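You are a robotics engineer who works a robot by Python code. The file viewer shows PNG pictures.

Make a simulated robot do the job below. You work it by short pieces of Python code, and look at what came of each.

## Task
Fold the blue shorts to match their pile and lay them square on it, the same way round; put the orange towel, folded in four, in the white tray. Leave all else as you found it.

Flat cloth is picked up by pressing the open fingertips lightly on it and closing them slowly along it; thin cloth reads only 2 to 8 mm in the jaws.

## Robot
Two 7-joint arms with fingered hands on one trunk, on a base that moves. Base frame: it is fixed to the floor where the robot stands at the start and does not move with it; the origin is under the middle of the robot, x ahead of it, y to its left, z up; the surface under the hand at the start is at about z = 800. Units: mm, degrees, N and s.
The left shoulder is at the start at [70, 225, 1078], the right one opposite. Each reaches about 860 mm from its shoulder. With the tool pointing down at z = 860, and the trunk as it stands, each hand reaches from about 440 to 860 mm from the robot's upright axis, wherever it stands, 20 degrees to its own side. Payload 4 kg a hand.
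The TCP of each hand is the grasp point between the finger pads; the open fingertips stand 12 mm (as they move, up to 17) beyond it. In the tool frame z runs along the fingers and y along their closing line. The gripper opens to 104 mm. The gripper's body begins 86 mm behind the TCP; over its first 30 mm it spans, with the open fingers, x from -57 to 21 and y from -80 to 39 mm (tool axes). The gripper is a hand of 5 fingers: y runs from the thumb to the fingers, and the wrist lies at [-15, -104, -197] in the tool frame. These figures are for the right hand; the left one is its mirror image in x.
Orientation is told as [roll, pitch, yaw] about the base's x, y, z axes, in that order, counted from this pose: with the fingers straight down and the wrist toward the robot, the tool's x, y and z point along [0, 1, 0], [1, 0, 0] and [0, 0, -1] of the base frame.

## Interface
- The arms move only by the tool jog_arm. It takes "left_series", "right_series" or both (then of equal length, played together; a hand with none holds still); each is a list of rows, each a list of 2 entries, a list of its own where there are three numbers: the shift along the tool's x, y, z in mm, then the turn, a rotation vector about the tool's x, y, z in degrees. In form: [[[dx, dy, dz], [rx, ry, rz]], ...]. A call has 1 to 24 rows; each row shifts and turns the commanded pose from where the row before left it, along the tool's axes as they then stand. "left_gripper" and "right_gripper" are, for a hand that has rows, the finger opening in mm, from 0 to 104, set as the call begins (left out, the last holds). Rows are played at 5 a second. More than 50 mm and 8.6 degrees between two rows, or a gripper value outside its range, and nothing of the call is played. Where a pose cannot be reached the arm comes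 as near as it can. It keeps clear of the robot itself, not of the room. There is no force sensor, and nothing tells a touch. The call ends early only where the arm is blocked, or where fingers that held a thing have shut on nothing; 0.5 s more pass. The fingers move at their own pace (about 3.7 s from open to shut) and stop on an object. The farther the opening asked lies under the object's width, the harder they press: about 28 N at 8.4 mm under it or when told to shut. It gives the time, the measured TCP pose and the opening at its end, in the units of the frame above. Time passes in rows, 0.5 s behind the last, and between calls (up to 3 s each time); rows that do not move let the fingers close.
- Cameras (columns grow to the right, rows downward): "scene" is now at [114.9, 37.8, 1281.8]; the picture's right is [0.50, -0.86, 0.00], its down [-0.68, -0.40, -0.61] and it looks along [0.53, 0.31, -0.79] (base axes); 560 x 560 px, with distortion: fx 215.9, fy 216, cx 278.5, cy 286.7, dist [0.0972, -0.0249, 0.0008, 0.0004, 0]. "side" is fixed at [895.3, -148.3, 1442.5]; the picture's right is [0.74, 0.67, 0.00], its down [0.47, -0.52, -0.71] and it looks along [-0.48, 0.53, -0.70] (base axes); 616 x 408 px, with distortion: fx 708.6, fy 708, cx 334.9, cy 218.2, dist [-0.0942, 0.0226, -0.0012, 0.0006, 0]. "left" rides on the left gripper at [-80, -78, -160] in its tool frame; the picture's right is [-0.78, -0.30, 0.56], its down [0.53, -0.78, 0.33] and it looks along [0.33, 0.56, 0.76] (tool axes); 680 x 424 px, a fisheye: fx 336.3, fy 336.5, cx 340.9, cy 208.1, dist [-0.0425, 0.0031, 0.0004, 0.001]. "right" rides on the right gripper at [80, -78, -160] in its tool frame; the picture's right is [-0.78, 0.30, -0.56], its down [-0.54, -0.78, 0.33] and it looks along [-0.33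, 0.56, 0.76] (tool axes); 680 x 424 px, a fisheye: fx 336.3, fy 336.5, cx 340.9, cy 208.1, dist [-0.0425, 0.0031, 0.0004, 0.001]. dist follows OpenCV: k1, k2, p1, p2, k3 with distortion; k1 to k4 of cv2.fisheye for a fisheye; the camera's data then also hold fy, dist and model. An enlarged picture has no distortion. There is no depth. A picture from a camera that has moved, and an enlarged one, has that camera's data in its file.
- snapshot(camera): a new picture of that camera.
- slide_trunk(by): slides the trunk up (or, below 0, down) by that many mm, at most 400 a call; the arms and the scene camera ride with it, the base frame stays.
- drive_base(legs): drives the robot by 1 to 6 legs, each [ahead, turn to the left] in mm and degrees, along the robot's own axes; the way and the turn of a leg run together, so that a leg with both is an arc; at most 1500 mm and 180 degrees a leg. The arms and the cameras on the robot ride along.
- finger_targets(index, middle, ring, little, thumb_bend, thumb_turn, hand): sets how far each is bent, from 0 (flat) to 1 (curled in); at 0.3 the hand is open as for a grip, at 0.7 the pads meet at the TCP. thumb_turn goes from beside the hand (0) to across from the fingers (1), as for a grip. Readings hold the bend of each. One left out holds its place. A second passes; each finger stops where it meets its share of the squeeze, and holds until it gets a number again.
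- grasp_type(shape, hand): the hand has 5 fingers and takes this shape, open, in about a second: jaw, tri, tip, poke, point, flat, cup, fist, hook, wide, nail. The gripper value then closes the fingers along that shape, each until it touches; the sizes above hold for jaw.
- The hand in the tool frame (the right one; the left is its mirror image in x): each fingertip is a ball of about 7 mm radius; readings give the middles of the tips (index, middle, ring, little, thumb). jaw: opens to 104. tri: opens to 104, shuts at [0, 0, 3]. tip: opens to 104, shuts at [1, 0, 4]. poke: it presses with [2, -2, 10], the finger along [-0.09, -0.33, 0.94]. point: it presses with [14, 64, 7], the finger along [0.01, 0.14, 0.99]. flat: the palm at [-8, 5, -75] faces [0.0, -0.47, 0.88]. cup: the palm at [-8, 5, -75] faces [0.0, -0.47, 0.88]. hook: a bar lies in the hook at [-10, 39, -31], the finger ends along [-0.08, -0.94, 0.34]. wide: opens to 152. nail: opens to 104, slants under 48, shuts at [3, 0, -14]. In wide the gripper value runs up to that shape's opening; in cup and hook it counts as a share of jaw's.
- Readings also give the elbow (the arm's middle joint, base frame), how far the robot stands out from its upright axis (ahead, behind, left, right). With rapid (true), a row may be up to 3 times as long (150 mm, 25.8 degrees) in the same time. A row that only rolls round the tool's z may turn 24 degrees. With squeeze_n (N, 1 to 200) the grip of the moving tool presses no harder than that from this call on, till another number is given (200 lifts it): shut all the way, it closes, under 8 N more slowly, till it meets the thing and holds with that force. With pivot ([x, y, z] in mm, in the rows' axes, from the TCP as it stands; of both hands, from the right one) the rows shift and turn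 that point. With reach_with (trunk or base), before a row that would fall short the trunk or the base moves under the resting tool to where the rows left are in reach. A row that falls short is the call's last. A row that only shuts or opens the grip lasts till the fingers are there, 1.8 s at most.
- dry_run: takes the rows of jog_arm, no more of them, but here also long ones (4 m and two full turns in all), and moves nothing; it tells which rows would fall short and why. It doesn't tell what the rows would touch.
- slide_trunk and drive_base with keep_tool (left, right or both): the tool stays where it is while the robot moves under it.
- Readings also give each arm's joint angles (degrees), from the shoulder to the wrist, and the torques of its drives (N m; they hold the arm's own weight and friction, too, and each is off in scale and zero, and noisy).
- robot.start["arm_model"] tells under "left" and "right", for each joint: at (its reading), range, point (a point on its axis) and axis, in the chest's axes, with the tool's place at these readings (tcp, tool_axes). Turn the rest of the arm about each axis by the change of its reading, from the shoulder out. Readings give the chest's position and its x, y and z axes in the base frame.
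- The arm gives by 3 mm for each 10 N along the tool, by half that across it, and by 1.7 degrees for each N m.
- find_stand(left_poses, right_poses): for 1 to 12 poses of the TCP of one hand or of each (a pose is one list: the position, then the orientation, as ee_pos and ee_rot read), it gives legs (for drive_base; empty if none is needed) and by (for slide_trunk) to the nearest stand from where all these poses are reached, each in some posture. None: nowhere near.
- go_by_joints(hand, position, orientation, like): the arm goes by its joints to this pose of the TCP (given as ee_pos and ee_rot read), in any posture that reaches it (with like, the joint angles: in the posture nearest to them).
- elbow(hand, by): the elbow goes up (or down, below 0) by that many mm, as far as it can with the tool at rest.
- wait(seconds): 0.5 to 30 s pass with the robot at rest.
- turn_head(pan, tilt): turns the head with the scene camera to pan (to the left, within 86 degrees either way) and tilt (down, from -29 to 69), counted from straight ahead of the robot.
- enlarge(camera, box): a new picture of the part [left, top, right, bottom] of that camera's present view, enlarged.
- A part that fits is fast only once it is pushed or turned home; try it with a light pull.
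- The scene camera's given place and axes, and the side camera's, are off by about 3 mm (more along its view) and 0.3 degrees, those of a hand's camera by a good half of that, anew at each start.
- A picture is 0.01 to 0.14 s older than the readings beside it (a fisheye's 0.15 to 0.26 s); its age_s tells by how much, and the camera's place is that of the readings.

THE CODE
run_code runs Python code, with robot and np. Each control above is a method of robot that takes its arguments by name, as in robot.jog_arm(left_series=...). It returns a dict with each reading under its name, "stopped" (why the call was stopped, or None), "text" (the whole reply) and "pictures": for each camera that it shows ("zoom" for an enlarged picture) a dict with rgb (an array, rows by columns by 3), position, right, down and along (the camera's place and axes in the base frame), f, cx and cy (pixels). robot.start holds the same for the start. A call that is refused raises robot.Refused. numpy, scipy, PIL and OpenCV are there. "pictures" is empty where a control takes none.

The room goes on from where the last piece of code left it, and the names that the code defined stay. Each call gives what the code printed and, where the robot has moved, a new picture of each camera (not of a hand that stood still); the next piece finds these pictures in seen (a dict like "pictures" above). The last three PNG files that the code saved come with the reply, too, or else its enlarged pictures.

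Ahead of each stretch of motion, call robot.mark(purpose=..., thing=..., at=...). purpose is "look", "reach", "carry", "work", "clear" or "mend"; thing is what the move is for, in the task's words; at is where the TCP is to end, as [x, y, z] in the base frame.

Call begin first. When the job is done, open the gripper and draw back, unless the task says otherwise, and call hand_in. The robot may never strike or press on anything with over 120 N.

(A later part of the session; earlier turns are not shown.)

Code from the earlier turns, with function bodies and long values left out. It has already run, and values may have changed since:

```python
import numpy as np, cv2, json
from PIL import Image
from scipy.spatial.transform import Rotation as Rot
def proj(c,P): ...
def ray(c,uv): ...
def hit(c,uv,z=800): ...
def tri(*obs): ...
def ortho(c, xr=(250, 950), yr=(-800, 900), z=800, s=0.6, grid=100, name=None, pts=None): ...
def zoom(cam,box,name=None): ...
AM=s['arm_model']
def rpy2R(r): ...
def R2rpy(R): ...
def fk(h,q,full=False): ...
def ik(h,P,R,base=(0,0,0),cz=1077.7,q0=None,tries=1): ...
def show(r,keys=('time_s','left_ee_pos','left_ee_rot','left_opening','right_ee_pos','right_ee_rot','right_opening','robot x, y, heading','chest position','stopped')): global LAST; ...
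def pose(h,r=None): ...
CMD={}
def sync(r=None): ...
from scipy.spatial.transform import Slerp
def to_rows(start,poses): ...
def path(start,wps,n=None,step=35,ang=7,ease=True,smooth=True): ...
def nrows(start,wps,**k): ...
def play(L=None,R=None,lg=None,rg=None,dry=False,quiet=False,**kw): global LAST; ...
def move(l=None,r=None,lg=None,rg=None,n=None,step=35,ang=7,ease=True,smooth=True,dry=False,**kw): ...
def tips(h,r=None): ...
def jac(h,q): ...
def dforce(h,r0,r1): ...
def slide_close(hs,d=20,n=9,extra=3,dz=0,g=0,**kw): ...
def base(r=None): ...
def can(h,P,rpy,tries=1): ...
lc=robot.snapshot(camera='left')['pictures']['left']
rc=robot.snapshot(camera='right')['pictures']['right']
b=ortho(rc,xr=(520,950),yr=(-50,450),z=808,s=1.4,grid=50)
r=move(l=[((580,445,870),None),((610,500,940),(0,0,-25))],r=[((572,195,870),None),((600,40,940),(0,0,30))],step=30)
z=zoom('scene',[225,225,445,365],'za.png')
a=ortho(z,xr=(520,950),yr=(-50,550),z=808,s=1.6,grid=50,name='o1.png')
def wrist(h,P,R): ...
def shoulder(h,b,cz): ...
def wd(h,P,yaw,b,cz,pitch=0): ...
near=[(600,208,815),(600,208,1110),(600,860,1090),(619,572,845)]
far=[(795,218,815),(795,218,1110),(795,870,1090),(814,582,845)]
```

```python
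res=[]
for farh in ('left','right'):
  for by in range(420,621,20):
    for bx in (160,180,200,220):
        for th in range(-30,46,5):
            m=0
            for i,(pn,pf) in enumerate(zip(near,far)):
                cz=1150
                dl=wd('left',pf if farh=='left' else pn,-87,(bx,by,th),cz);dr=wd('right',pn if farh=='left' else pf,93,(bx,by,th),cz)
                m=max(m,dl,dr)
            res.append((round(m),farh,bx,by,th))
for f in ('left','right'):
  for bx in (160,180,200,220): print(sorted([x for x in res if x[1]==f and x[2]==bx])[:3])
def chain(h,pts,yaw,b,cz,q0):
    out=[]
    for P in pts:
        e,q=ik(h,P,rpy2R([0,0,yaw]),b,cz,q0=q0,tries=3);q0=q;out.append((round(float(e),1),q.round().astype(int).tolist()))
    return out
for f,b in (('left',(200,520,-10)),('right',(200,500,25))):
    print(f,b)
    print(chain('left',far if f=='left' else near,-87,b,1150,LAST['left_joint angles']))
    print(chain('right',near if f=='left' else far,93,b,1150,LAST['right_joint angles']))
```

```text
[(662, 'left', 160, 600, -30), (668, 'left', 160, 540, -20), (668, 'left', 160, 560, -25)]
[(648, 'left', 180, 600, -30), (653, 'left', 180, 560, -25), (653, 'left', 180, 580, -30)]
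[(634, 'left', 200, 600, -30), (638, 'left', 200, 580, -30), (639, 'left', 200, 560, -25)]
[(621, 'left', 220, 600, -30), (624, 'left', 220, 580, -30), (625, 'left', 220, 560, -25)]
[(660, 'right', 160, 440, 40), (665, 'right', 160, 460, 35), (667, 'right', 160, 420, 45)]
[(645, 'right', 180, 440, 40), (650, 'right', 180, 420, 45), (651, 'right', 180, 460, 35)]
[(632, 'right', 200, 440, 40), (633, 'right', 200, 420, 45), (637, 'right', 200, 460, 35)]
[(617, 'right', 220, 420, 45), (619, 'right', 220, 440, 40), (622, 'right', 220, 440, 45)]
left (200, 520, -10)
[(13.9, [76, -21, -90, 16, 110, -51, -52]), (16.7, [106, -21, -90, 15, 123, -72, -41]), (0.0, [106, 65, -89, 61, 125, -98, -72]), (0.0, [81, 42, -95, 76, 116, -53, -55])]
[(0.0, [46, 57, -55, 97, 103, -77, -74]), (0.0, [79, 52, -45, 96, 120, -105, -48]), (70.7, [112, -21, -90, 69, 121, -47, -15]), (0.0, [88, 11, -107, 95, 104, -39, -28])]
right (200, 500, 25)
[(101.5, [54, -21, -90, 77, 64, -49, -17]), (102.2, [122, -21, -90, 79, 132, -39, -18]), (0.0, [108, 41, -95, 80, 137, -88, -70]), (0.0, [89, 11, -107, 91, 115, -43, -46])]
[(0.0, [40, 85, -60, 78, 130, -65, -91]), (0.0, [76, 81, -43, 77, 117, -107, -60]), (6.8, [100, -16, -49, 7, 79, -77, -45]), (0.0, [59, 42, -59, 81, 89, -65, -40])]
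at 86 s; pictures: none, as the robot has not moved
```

```python
for f in ('left','right'):
    Lp=[list(p)+[0,0,-87] for p in (far if f=='left' else near)];Rp=[list(p)+[0,0,93] for p in (near if f=='left' else far)]
    for sl in (slice(0,4),slice(0,2),slice(2,4)):
        try:
            r=robot.find_stand(left_poses=Lp[sl],right_poses=Rp[sl]);print(f,sl,r['text'][:300])
        except Exception as e: print(f,e)
AX={h:np.array(AM[h]['axis'])/np.linalg.norm(AM[h]['axis'],axis=1)[:,None] for h in AM};PT={h:np.array(AM[h]['point']) for h in AM}
def rod(a,t):
    K=np.array([[0,-a[2],a[1]],[a[2],0,-a[0]],[-a[1],a[0],0]]);return np.eye(3)+np.sin(t)*K+(1-np.cos(t))*K@K
def fkj(h,q):
    R=np.eye(3);t=np.zeros(3);A=np.zeros((7,3));Pn=np.zeros((7,3));dq=np.radians(q-np.array(AM[h]['at']))
    for i in range(7):
        a=AX[h][i];p=PT[h][i];A[i]=R@a;Pn[i]=R@p+t
        Ri=rod(a,dq[i]);t=R@(p-Ri@p)+t;R=R@Ri
    P=R@np.array(AM[h]['tcp'])+t
    return P,R@np.array(AM[h]['tool_axes']).T,np.vstack([np.cross(A,P-Pn).T,A.T*300]),Pn
def ik2(h,P,R,b,cz,q0,it=40,margin=3):
    Rb=rod(np.array([0,0,1.]),np.radians(b[2]));Pc=Rb.T@(np.array(P,float)-np.array([b[0],b[1],cz]));Rc=Rb.T@R
    rg=np.array(AM[h]['range']);lo=rg[:,0]+margin;hi=rg[:,1]-margin;lo[3]=12;q=np.clip(np.array(q0,float),lo,hi)
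    for k in range(it):
        p,r,J,Pn=fkj(h,q);e=np.r_[Pc-p,Rot.from_matrix(Rc@r.T).as_rotvec()*300]
        if np.linalg.norm(e)<0.3:break
        for _ in range(2):
            dq=np.degrees(J.T@np.linalg.solve(J@J.T+np.eye(6)*200,e))
            bad=((q<=lo+1e-6)&(dq<0))|((q>=hi-1e-6)&(dq>0))
            if not bad.any():break
            J[:,bad]=0
        dq*=min(1,15/max(np.abs(dq).max(),1e-9));q=np.clip(q+dq,lo,hi)
    return np.linalg.norm(e),q,Rb@Pn[3]+np.array([b[0],b[1],cz])
q0=np.array([70,30,-70,80,100,-70,-30.])
import time;t0=time.time()
for f in ('left','right'):
  for b0 in ((140,450),(200,450),(200,500),(220,420),(140,520)):
    line=[]
    for i in (0,1,2,3):
        ok=[]
        for th in range(-50,61,10):
            cz=1150
            e=max(ik2('left',(far if f=='left' else near)[i],rpy2R([0,0,-87]),b0+(th,),cz,q0)[0],ik2('right',(near if f=='left' else far)[i],rpy2R([0,0,93]),b0+(th,),cz,q0)[0])
            if e<1: ok.append(th)
        line.append(ok)
    print(f,b0,line)
print(time.time()-t0)
```

```text
left slice(0, 4, None) legs: None
by: None
left slice(0, 2, None) legs: [[0.0, -18.4], [237.2, 0.0], [0.0, 18.4]]
by: 0.0
left slice(2, 4, None) legs: [[0.0, 53.1], [375.0, 0.0], [0.0, -53.1]]
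by: 0.0
right slice(0, 4, None) legs: None
by: None
right slice(0, 2, None) legs: [[225.0, 0.0]]
by: 0.0
right slice(2, 4, None) legs: [[0.0, 45.0], [424.3, 0.0], [0.0, -30.0]]
by: 100.0
left (140, 450) [[-40, -30, -20], [-40, -30, -20], [], [-20, -10, 0]]
left (200, 450) [[-50, -40, -30, -20, -10], [-50, -40, -30, -20, -10], [], [-20, -10, 0, 10]]
left (200, 500) [[-50, -40, -30, -20], [-50, -40, -30, -20], [10], [-30, -20, -10, 0, 10]]
left (220, 420) [[-50, -40, -30, -20, -10, 0], [-50, -40, -30, -20, -10, 0], [], [-20, -10, 0, 10, 20]]
left (140, 520) [[-40, -30], [-40, -30], [], [-20, -10, 0]]
right (140, 450) [[0], [0], [], [20, 30, 40]]
right (200, 450) [[-10, 0, 10], [-10, 0, 10], [40, 50], [0, 10, 20, 30, 40, 50]]
right (200, 500) [[-10, 0], [-10, 0], [30, 40, 50], [0, 10, 20, 30, 40]]
right (220, 420) [[-20, -10, 0, 10], [-20, -10, 0, 10], [40, 50], [0, 10, 20, 30, 40, 50]]
right (140, 520) [[], [], [40], [10, 20, 30, 40]]
4.393073797225952
at 86 s; pictures: scene, side
```

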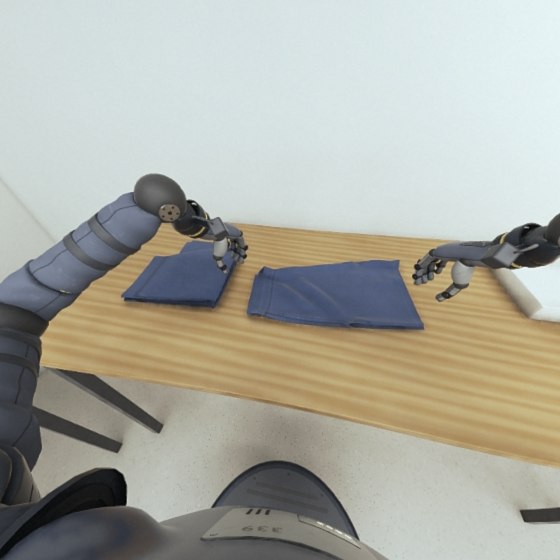

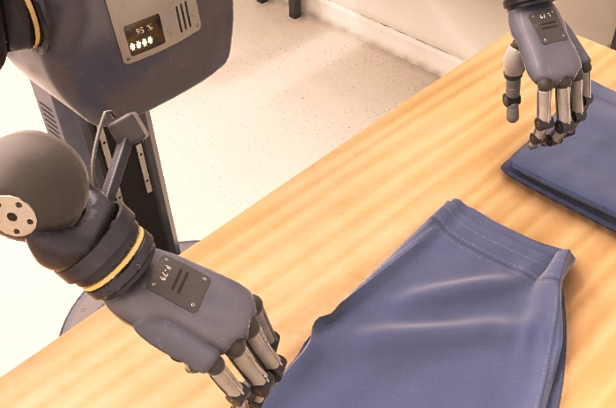

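```python
robot.mark(purpose='reach',thing='blue shorts',at=[795,218,815])
c=LAST['chest position'];dx,dy=205-c[0],472-c[1];a=np.degrees(np.arctan2(dy,dx))
r=robot.drive_base(legs=[[0,a+0.2],[float(np.hypot(dx,dy)),0],[0,-a-4]]); show(r); sync(r)
def can2(h,P,rpy,b=None,cz=None):
    b0,c0=base(); e,q,el=ik2(h,P,rpy2R(rpy),b or b0,cz or c0,LAST[h+'_joint angles'],it=80); return round(float(e),1),q.round().astype(int).tolist(),el.round().tolist()
print(can2('left',(600,208,815),(0,0,-87)),can2('right',(795,218,815),(0,0,93)))
```

```text
{'time_s': 92.5, 'left_ee_pos': [748.5, 650.7, 939.5], 'left_ee_rot': [0.0, 0.0, -27.9], 'left_opening': 36.3, 'right_ee_pos': [715.4, 191.6, 940.3], 'right_ee_rot': [0.0, 0.1, 27.0], 'right_opening': 36.1, 'robot x, y, heading': [200.5, 473.3, -2.8], 'chest position': [202.2, 474.3, 1076.0], 'stopped': None}
(0.0, [65, -8, -74, 83, 62, -68, 0], [575.0, 614.0, 943.0]) (0.2, [68, 36, -58, 60, 102, -88, -76], [512.0, 52.0, 984.0])
at 92 s; pictures: scene, right, left, side
```

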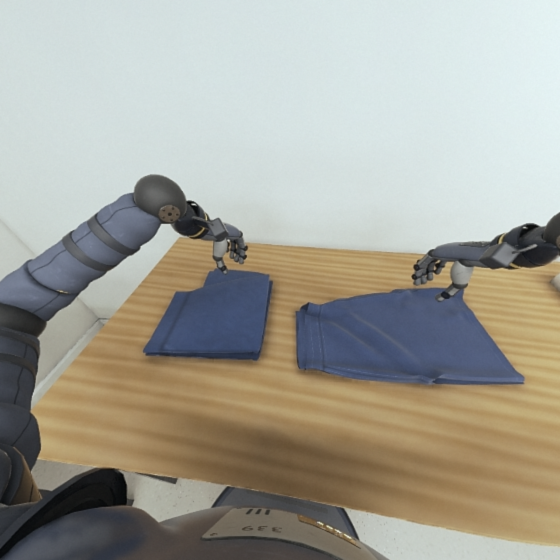

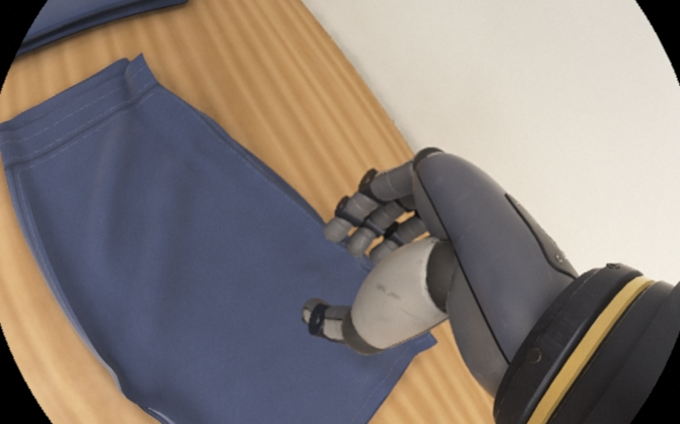

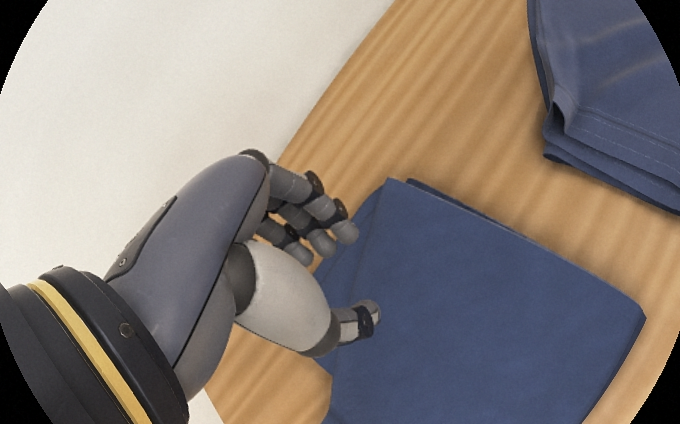

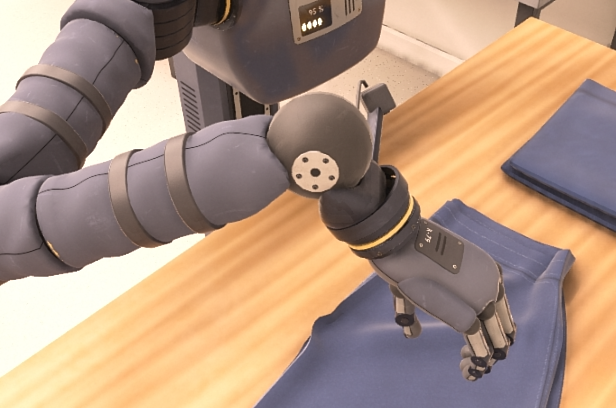

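```python
P2=dict(seen)
a=ortho(P2['right'],xr=(520,920),yr=(-30,520),z=809,s=1.5,grid=50,name='o1.png')
a=ortho(P2['left'],xr=(520,920),yr=(400,880),z=824,s=1.5,grid=50)
b=ortho(P2['scene'],xr=(520,920),yr=(500,880),z=824,s=1.5,grid=50)
Image.fromarray(np.hstack([a,b])).save('o2.png')
zl=zoom('left',[500,20,680,220],'za.png')
print(tri((P2['left'],(389,178)),(P2['scene'],(269,275))),tri((P2['left'],(641,309)),(P2['scene'],(259,355))))
```

```text
(array([849.4, 574.6, 819.8]), [1.1, 1.1]) (array([572. , 558.2, 818.3]), [3.0, 3.0])
at 92 s; pictures: o1.png, o2.png, za.png
```

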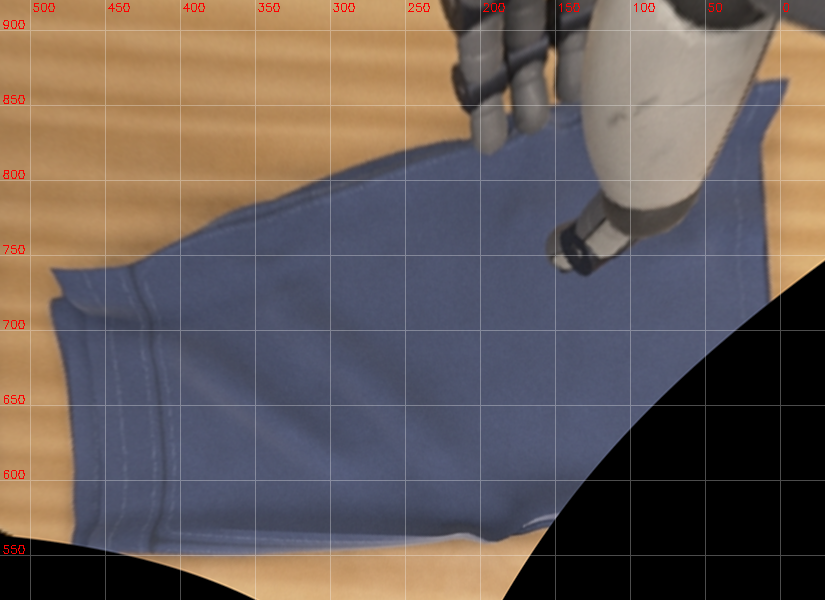

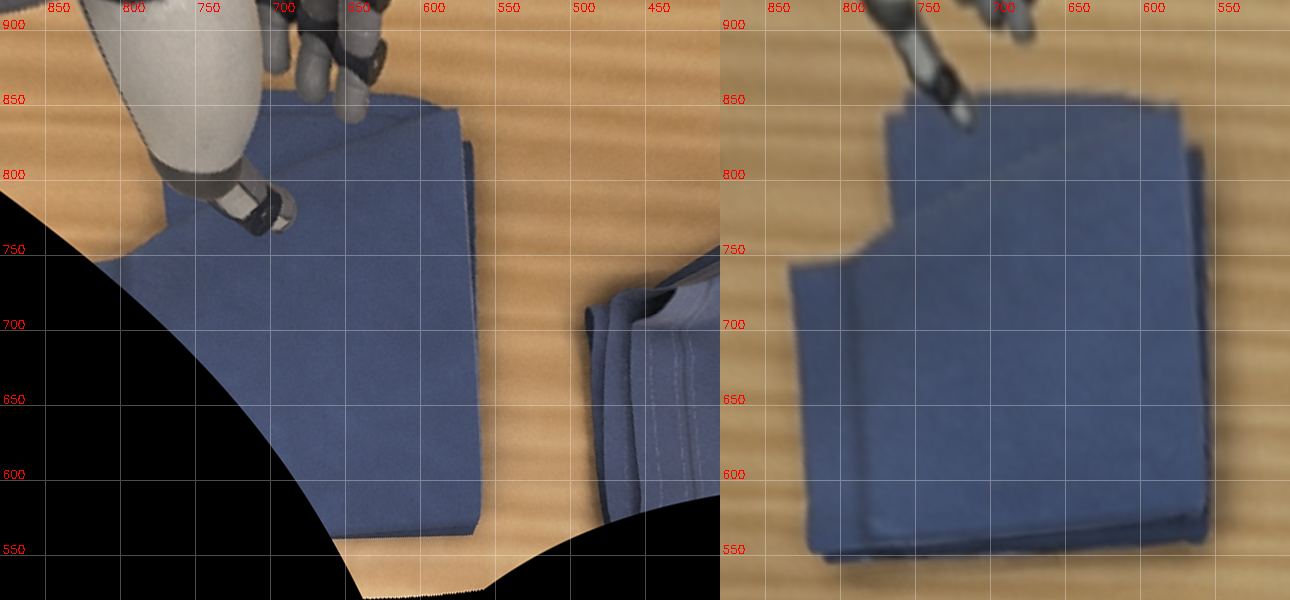

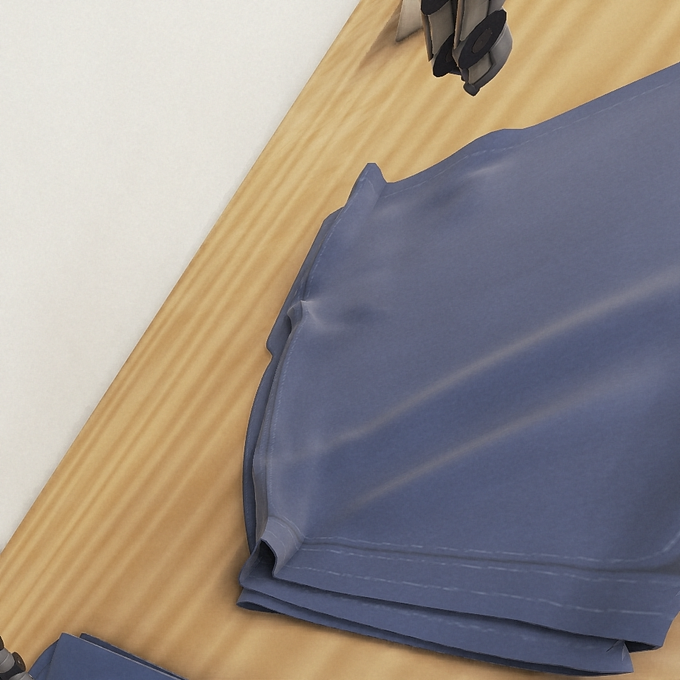

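```python
robot.mark(purpose='reach',thing='blue shorts',at=[795,219,815])
L=[((650,400,920),(0,0,-60)),((592,215,860),(0,0,-87)),((590,208,832),(0,0,-87))]
Rr=[((770,200,910),(0,0,70)),((795,217,860),(0,0,93)),((795,219,832),(0,0,93))]
r=move(l=L,r=Rr,lg=62,rg=62,step=35,ang=6)
print(r['left_elbow'],r['right_elbow'],r['left_joint angles'],r['right_joint angles'])
```

```text
{'time_s': 96.7, 'left_ee_pos': [589.5, 207.9, 831.3], 'left_ee_rot': [0.1, 0.2, -86.9], 'left_opening': 60.6, 'right_ee_pos': [794.8, 218.9, 831.7], 'right_ee_rot': [-0.1, 0.1, 92.8], 'right_opening': 61.9, 'robot x, y, heading': [200.5, 473.3, -2.8], 'chest position': [202.2, 473.8, 1075.9], 'stopped': None}
left err [-0.5 -0.1 -0.7]
right err [-0.2 -0.1 -0.3]
[600.0, 623.0, 1012.0] [513.0, 54.0, 985.0] [78.5, -6.1, -86.4, 85.5, 73.1, -57.3, 8.3] [68.5, 35.4, -54.9, 61.1, 99.6, -90.7, -74.5]
at 97 s; pictures: scene, right, left, side
```

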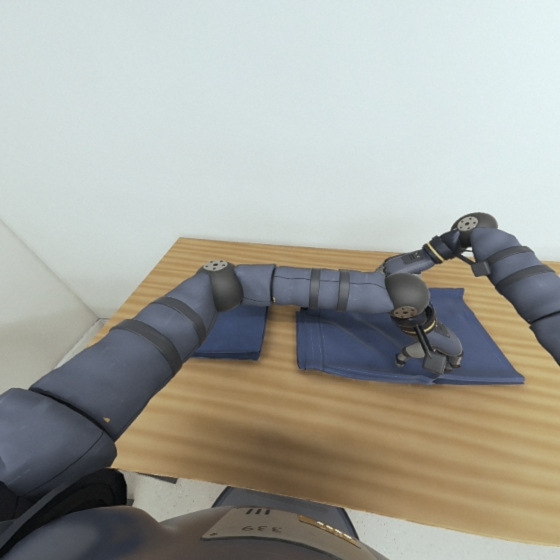

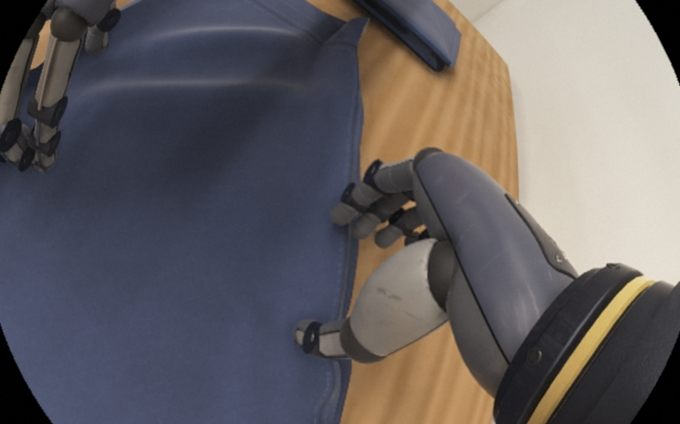

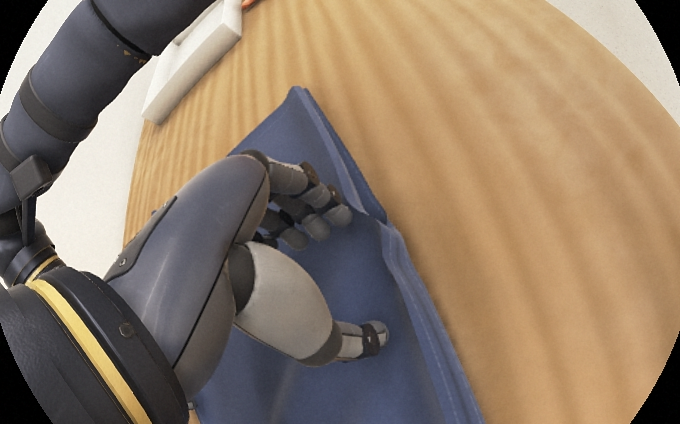

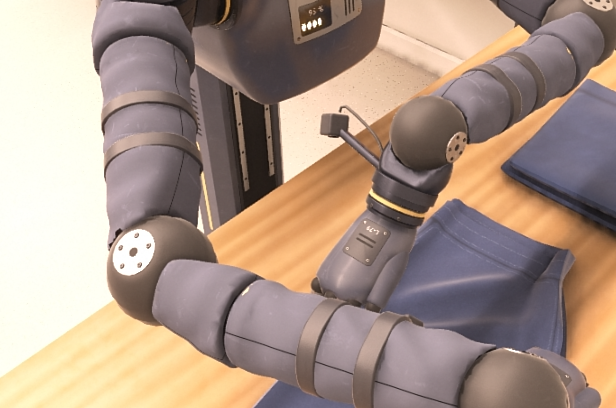

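```python
def tilt(rpy,a): return rpy2R(rpy)@Rot.from_euler('x',a,degrees=True).as_matrix()
r=move(l=[((595,208,811),tilt((0,0,-87),-1))],r=[((793,219,811),tilt((0,0,93),-1.3))],n=4);print(tips('left'),tips('right'))
r=slide_close(['left','right'],d=0,n=11,extra=2)
robot.mark(purpose='carry',thing='blue shorts',at=[793,219,865])
r=move(l=[((595,208,862),None)],r=[((793,219,862),None)],n=6)
a=zoom('left',[250,60,500,400],'za.png');b=zoom('right',[200,60,480,424],'zb.png');z=zoom('scene',[290,270,540,400],'zc.png')
```

```text
{'time_s': 98.0, 'left_ee_pos': [593.8, 207.7, 814.8], 'left_ee_rot': [0.2, -0.9, -87.0], 'left_opening': 60.9, 'right_ee_pos': [792.9, 219.6, 815.1], 'right_ee_rot': [-0.3, -1.0, 92.8], 'right_opening': 62.3, 'robot x, y, heading': [200.5, 473.3, -2.8], 'chest position': [200.8, 474.2, 1076.2], 'stopped': None}
left err [-1.2 -0.3  3.8]
right err [-0.1  0.6  4.1]
[[590.1 169.2 811.5]
 [607.1 170.7 812.4]
 [622.6 169.2 814.8]
 [638.8 170.5 827.2]
 [592.9 246.7 811. ]] [[784.3 256.6 811.2]
 [802.3 259.5 812.3]
 [818.7 259.4 816.2]
 [833.9 262.2 827.4]
 [795.9 180.4 811.9]]
{'time_s': 103.5, 'left_ee_pos': [594.5, 207.7, 815.5], 'left_ee_rot': [0.4, -1.0, -87.0], 'left_opening': 0.0, 'right_ee_pos': [792.3, 219.1, 815.8], 'right_ee_rot': [-0.2, -1.2, 92.8], 'right_opening': 0.0, 'robot x, y, heading': [200.5, 473.3, -2.8], 'chest position': [200.6, 474.2, 1076.0], 'stopped': None}
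left err [-0.5 -0.3  4.5]
right err [-0.7  0.1  4.8]
{'time_s': 105.0, 'left_ee_pos': [595.0, 207.4, 861.4], 'left_ee_rot': [0.1, -0.9, -86.9], 'left_opening': 0.0, 'right_ee_pos': [793.0, 218.6, 861.9], 'right_ee_rot': [0.1, -1.3, 92.8], 'right_opening': 0.0, 'robot x, y, heading': [200.5, 473.3, -2.8], 'chest position': [202.3, 473.6, 1076.2], 'stopped': None}
left err [ 0.  -0.6 -0.6]
right err [ 0.  -0.4 -0.1]
at 105 s; pictures: scene, right, left, side, za.png, zb.png, zc.png
```

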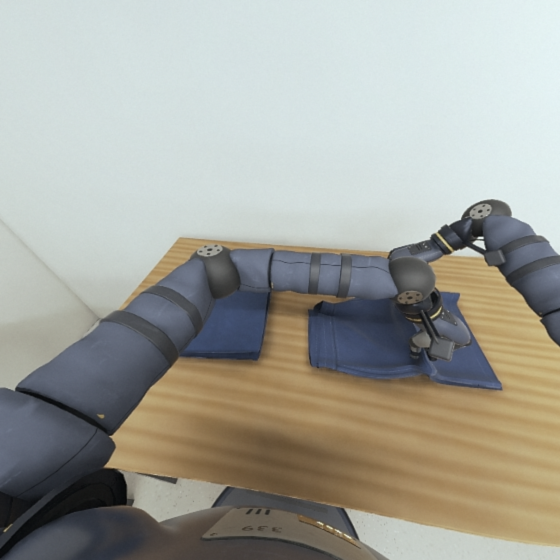

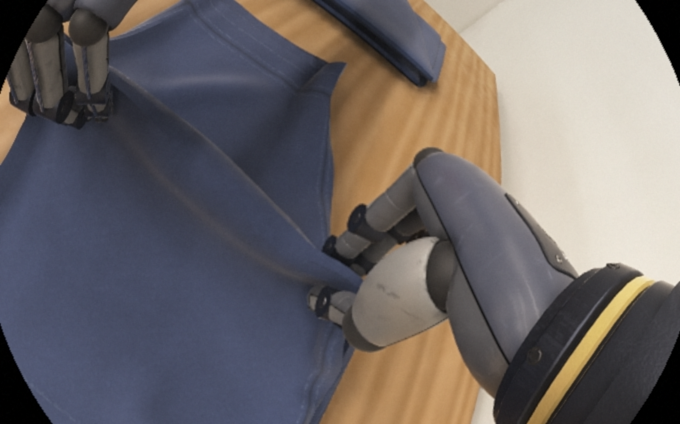

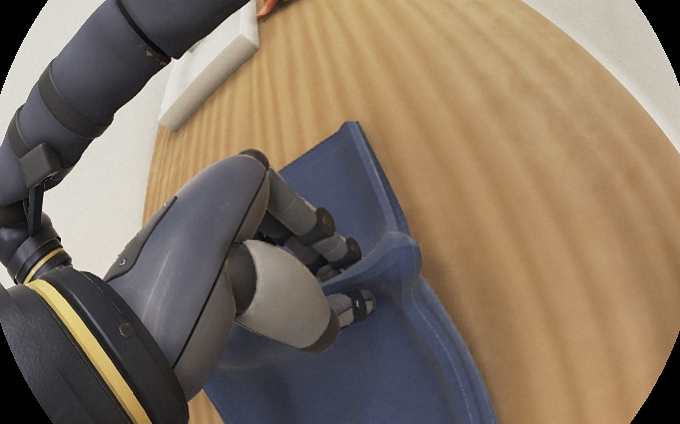

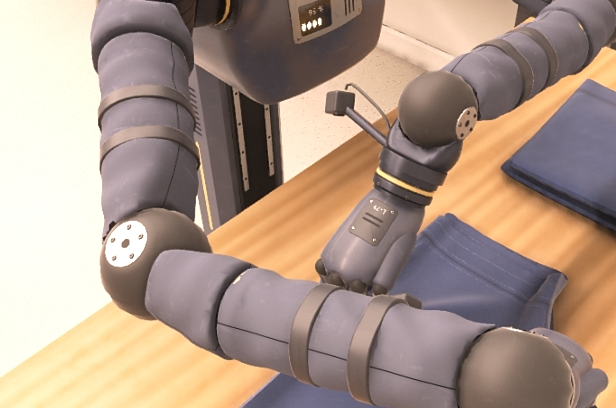

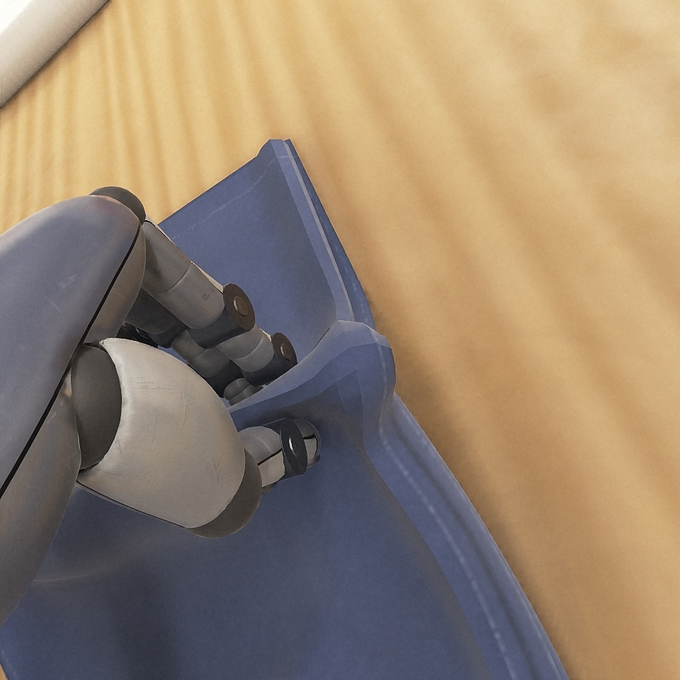

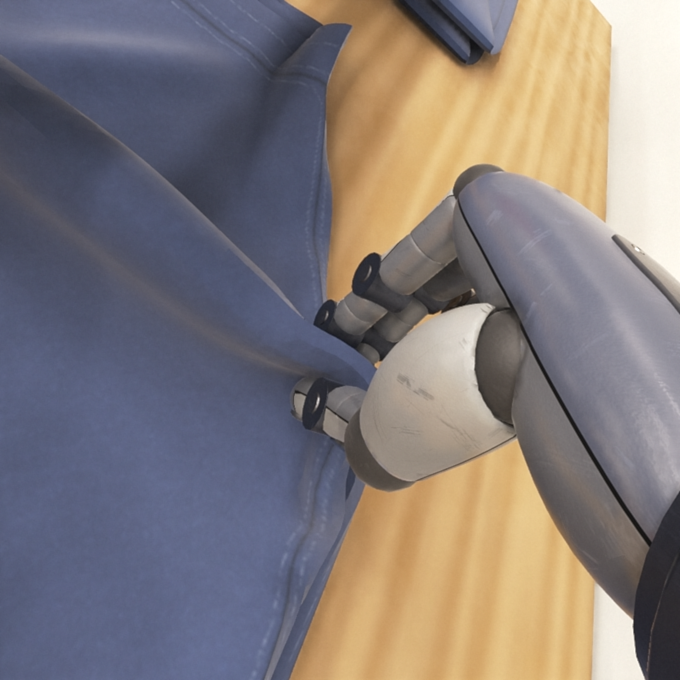

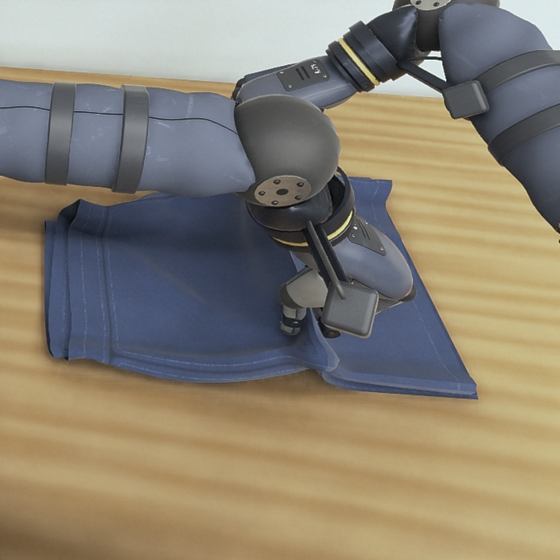

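```python
r=move(l=[((592,208,975),None)],r=[((797,219,975),None)],step=22)
a=zoom('left',[230,60,560,424],'za.png');b=zoom('right',[60,40,480,424],'zb.png');z=zoom('side',[230,150,616,408],'zc.png')
```

```text
{'time_s': 107.0, 'left_ee_pos': [593.2, 208.0, 974.8], 'left_ee_rot': [0.2, -0.9, -86.9], 'left_opening': 0.0, 'right_ee_pos': [796.5, 219.1, 975.3], 'right_ee_rot': [0.2, -1.3, 92.8], 'right_opening': 0.0, 'robot x, y, heading': [200.5, 473.3, -2.8], 'chest position': [202.7, 473.6, 1075.1], 'stopped': None}
left err [ 1.2  0.  -0.2]
right err [-0.5  0.1  0.3]
at 107 s; pictures: scene, right, left, side, za.png, zb.png, zc.png
```

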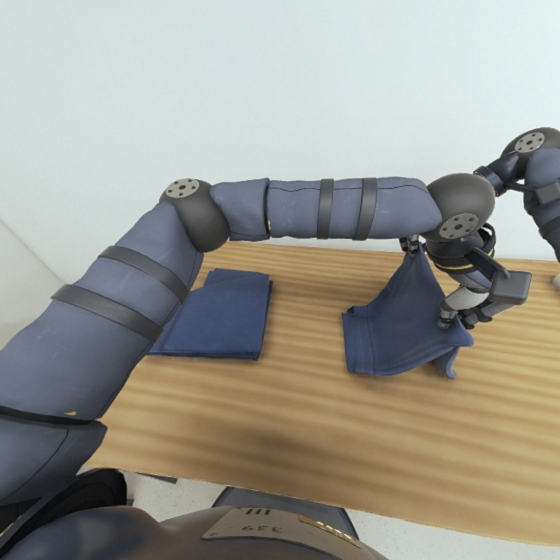

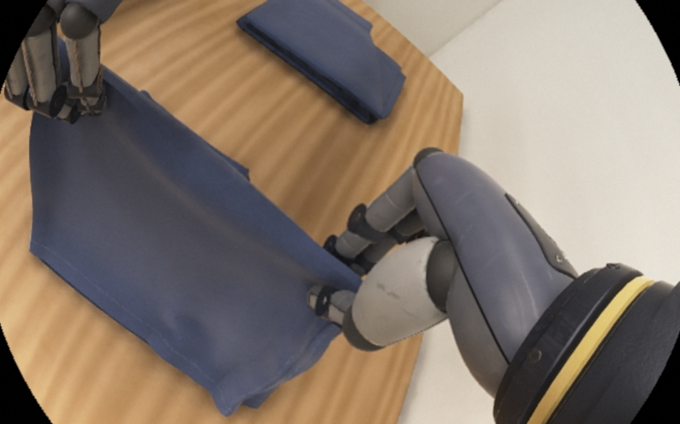

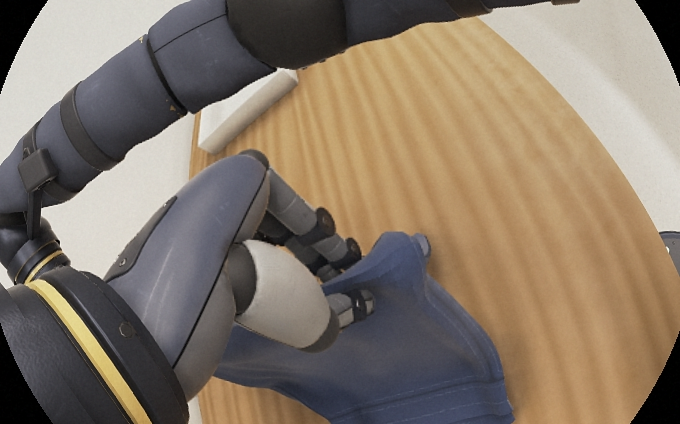

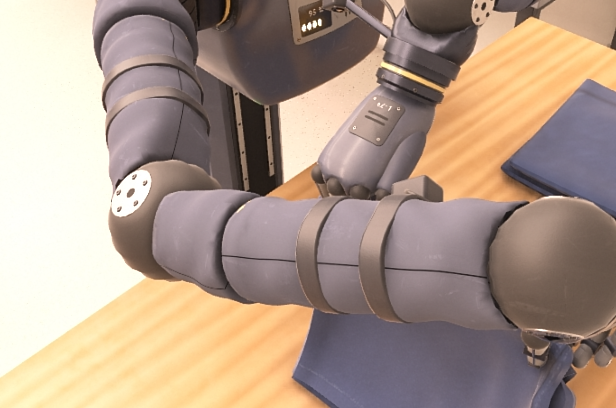

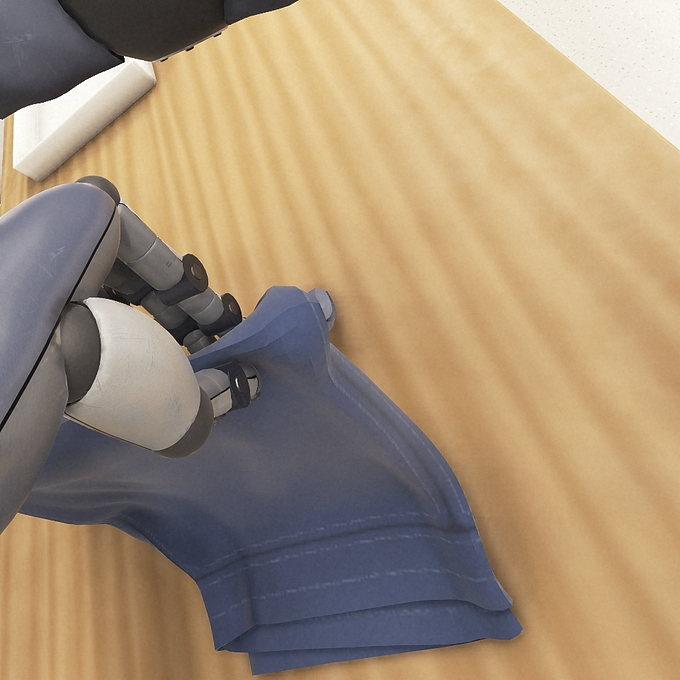

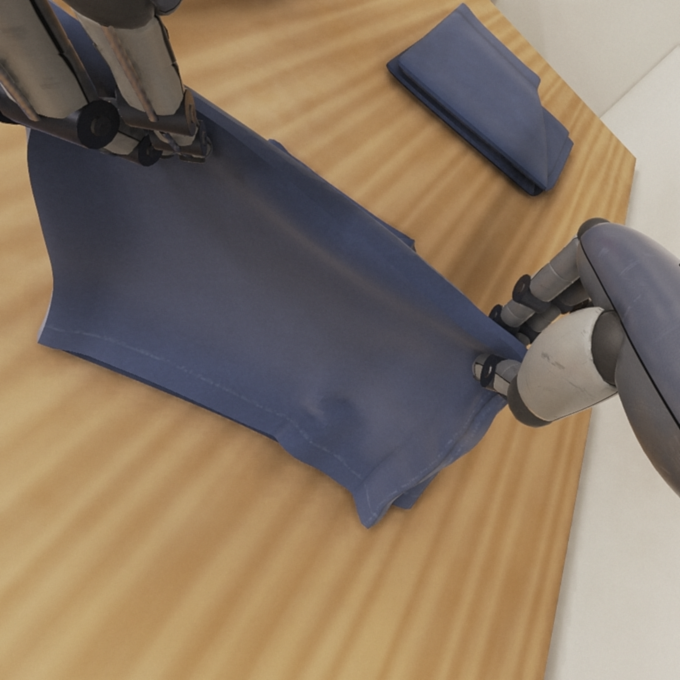

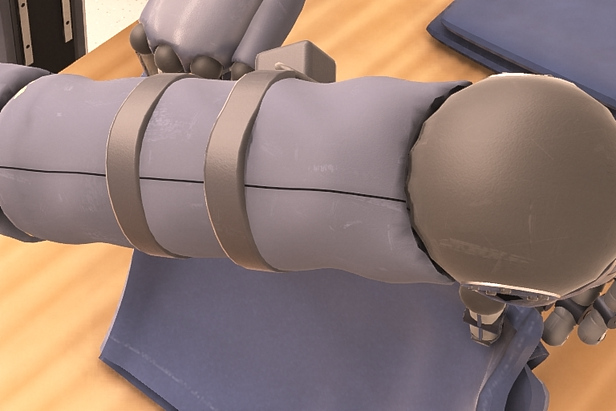

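```python
LP=[(592,872,1095),(594,845,1045),(597,795,1000),(603,700,925),(610,584,850)]
off=np.array([202,12,0])
for th in (30,35,40,45):
    o=[]
    for i,P in enumerate(LP):
        ro=[0,0,5,12,20][i]
        o.append((can2('left',P,(0,0,0),None,None)[0]*0+round(ik2('left',P,Rot.from_euler('x',ro,degrees=True).as_matrix()@rpy2R([0,0,-87]),(202,474,th),1195,q0,it=80)[0],1),round(ik2('right',np.array(P)+off,Rot.from_euler('x',ro,degrees=True).as_matrix()@rpy2R([0,0,93]),(202,474,th),1195,q0,it=80)[0],1)))
    print(th,[(float(a),float(b)) for a,b in o])
print((Rot.from_euler('x',20,degrees=True).as_matrix()@rpy2R([0,0,-87]))[:,2])
```

```text
30 [(0.0, 6.1), (0.0, 0.0), (0.1, 0.0), (0.0, 0.0), (0.0, 0.0)]
35 [(0.0, 0.1), (0.0, 0.0), (0.0, 0.0), (0.0, 0.0), (0.0, 0.0)]
40 [(0.1, 0.1), (0.0, 0.1), (0.0, 0.0), (0.1, 0.2), (0.1, 0.1)]
45 [(0.0, 0.0), (0.0, 0.1), (0.0, 0.0), (0.0, 0.0), (0.0, 0.0)]
[ 0.          0.34202014 -0.93969262]
at 107 s; pictures: none, as the robot has not moved
```

```python
robot.mark(purpose='carry',thing='blue shorts',at=[794,884,1095])
r=robot.slide_trunk(by=120); show(r)
r=robot.drive_base(legs=[[0,41]]); show(r); sync(r)
RL=lambda ro: Rot.from_euler('x',ro,degrees=True).as_matrix()@rpy2R([0,0,-87])
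RR=lambda ro: Rot.from_euler('x',ro,degrees=True).as_matrix()@rpy2R([0,0,93])
def pair_path(mid0,ang0,mid1,ang1,sep,n,Rl0,Rr0,Rl1,Rr1):
    L=[];R=[]
    u=np.arange(1,n+1)/n;u=u-0.8*np.sin(2*np.pi*u)/(2*np.pi)
    sl=Slerp([0,1],Rot.from_matrix([Rl0,Rl1]));sr=Slerp([0,1],Rot.from_matrix([Rr0,Rr1]))
    for t in np.clip(u,0,1):
        m=mid0+(mid1-mid0)*t;a=np.radians(ang0+(ang1-ang0)*t);d=np.array([np.cos(a),np.sin(a),0])*sep/2
        L.append((m-d,sl(t).as_matrix()));R.append((m+d,sr(t).as_matrix()))
    return L,R
pl,pr=CMD['left'][0],CMD['right'][0];dv=pr-pl
L,R=pair_path((pl+pr)/2,np.degrees(np.arctan2(dv[1],dv[0])),np.array([693,878,1092.]),3.4,np.linalg.norm(dv),20,CMD['left'][1],CMD['right'][1],RL(0),RR(0))
r=play(L,R)
z=zoom('scene',[200,130,480,410],'za.png')
```

```text
{'time_s': 109.3, 'left_ee_pos': [593.5, 207.2, 1093.4], 'left_ee_rot': [0.1, -0.9, -86.9], 'left_opening': 0.0, 'right_ee_pos': [796.9, 218.0, 1094.3], 'right_ee_rot': [0.2, -1.3, 92.8], 'right_opening': 0.0, 'robot x, y, heading': [200.5, 473.3, -2.8], 'chest position': [203.1, 473.2, 1196.3], 'stopped': None}
{'time_s': 111.8, 'left_ee_pos': [671.5, 529.9, 1093.4], 'left_ee_rot': [0.1, -0.9, -45.8], 'left_opening': 0.0, 'right_ee_pos': [817.7, 672.8, 1094.6], 'right_ee_rot': [0.2, -1.6, 134.4], 'right_opening': 0.0, 'robot x, y, heading': [200.6, 472.3, 38.2], 'chest position': [203.1, 473.0, 1196.3], 'stopped': None}
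{'time_s': 116.3, 'left_ee_pos': [590.4, 873.1, 1091.8], 'left_ee_rot': [0.1, 0.0, -87.0], 'left_opening': 0.0, 'right_ee_pos': [794.1, 885.1, 1091.5], 'right_ee_rot': [0.0, 0.1, 92.8], 'right_opening': 0.0, 'robot x, y, heading': [200.6, 472.3, 38.1], 'chest position': [202.6, 474.2, 1196.3], 'stopped': None}
left err [-0.6  1.2 -0.2]
right err [-0.9  1.  -0.5]
at 116 s; pictures: scene, right, left, side, za.png
```

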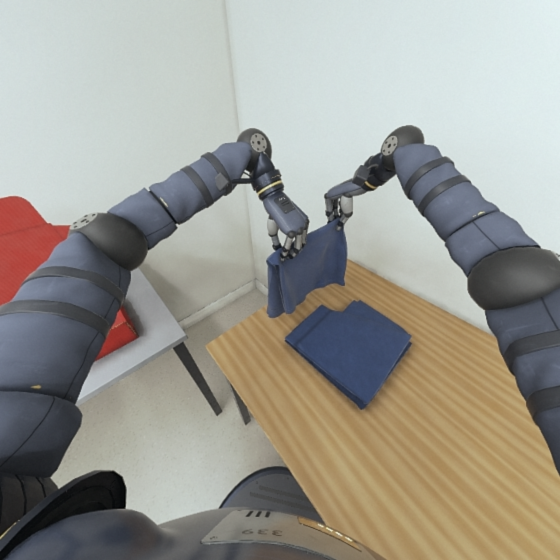

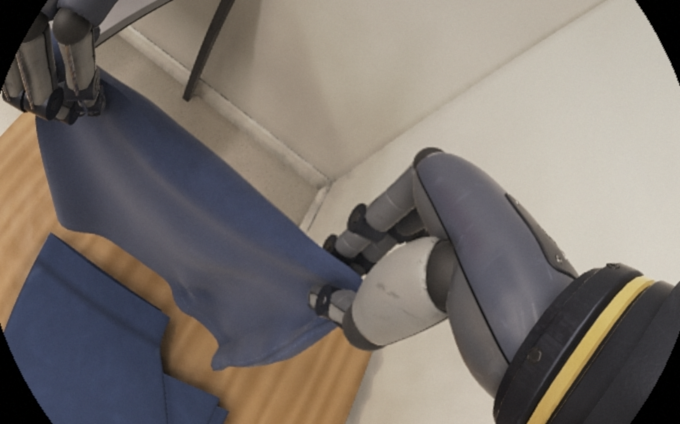

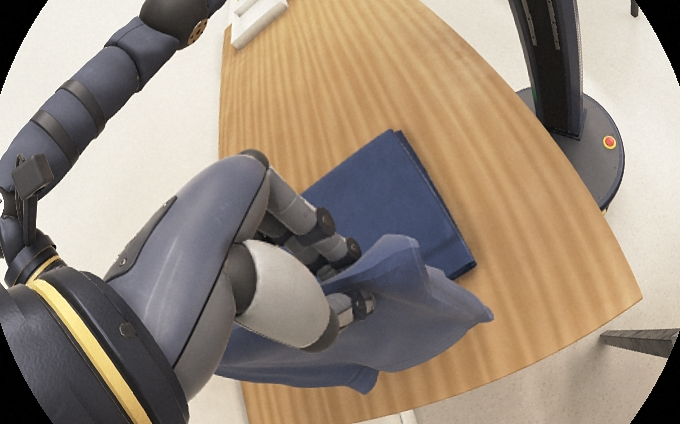

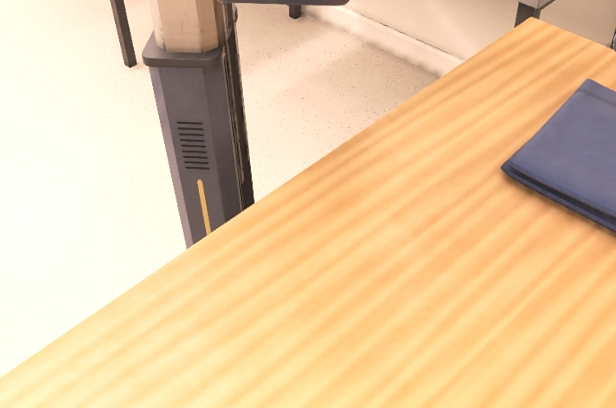

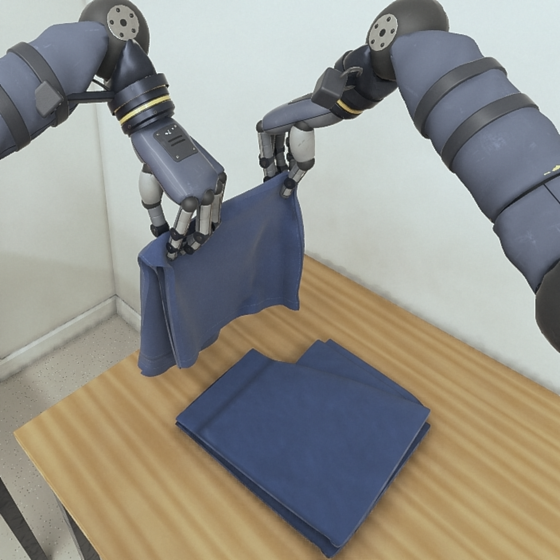

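```python
P3={k:robot.snapshot(camera=k)['pictures'][k] for k in ('left','right')}
print('waist near',tri((P3['left'],(494,318)),(z,(143,374))))
print('hem near',tri((P3['right'],(63,229)),(z,(182,368))))
print('hem far',tri((P3['right'],(216,368)),(z,(298,310))))
for zz in (850,860): print('waist far',hit(P3['left'],(368,394),zz).round())
print('pile',[hit(z,uv,824).round(1).tolist() for uv in [(176,419),(252,349),(430,410),(338,548)]])
```

```text
waist near (array([558.1, 908.4, 842. ]), [3.2, 3.2])
hem near (array([586.9, 840.3, 895.2]), [5.6, 5.6])
hem far (array([807.3, 806.3, 895.2]), [1.0, 1.0])
waist far [744. 943. 850.]
waist far [738. 944. 860.]
pile [[552.4, 821.4, 824.0], [742.1, 834.3, 824.0], [849.3, 575.4, 824.0], [576.2, 560.1, 824.0]]
at 119 s; pictures: none, as the robot has not moved
```

```python
robot.mark(purpose='work',thing='blue shorts',at=[812,596,850])
off=np.array([203,12,0])
W=[((591,864,1040),0),((592,846,1005),0),((595,790,982),3),((601,700,935),10),((607,625,885),17)]
r=move(l=[(P,RL(a)) for P,a in W],r=[(np.array(P)+off,RR(a)) for P,a in W],step=20,ang=3)
z=zoom('scene',[250,220,450,420],'za.png');b=zoom('left',[230,60,600,424],'zb.png');c=zoom('side',[416,20,616,280],'zc.png')
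```

```text
{'time_s': 123.3, 'left_ee_pos': [606.9, 625.7, 885.3], 'left_ee_rot': [1.1, 17.0, -86.8], 'left_opening': 0.0, 'right_ee_pos': [809.5, 637.4, 884.7], 'right_ee_rot': [-1.2, -17.1, 93.2], 'right_opening': 0.0, 'robot x, y, heading': [200.6, 472.3, 38.1], 'chest position': [202.4, 474.4, 1195.7], 'stopped': None}
left err [-0.1  0.7  0.3]
right err [-0.5  0.4 -0.3]
at 123 s; pictures: scene, right, left, side, za.png, zb.png, zc.png
```

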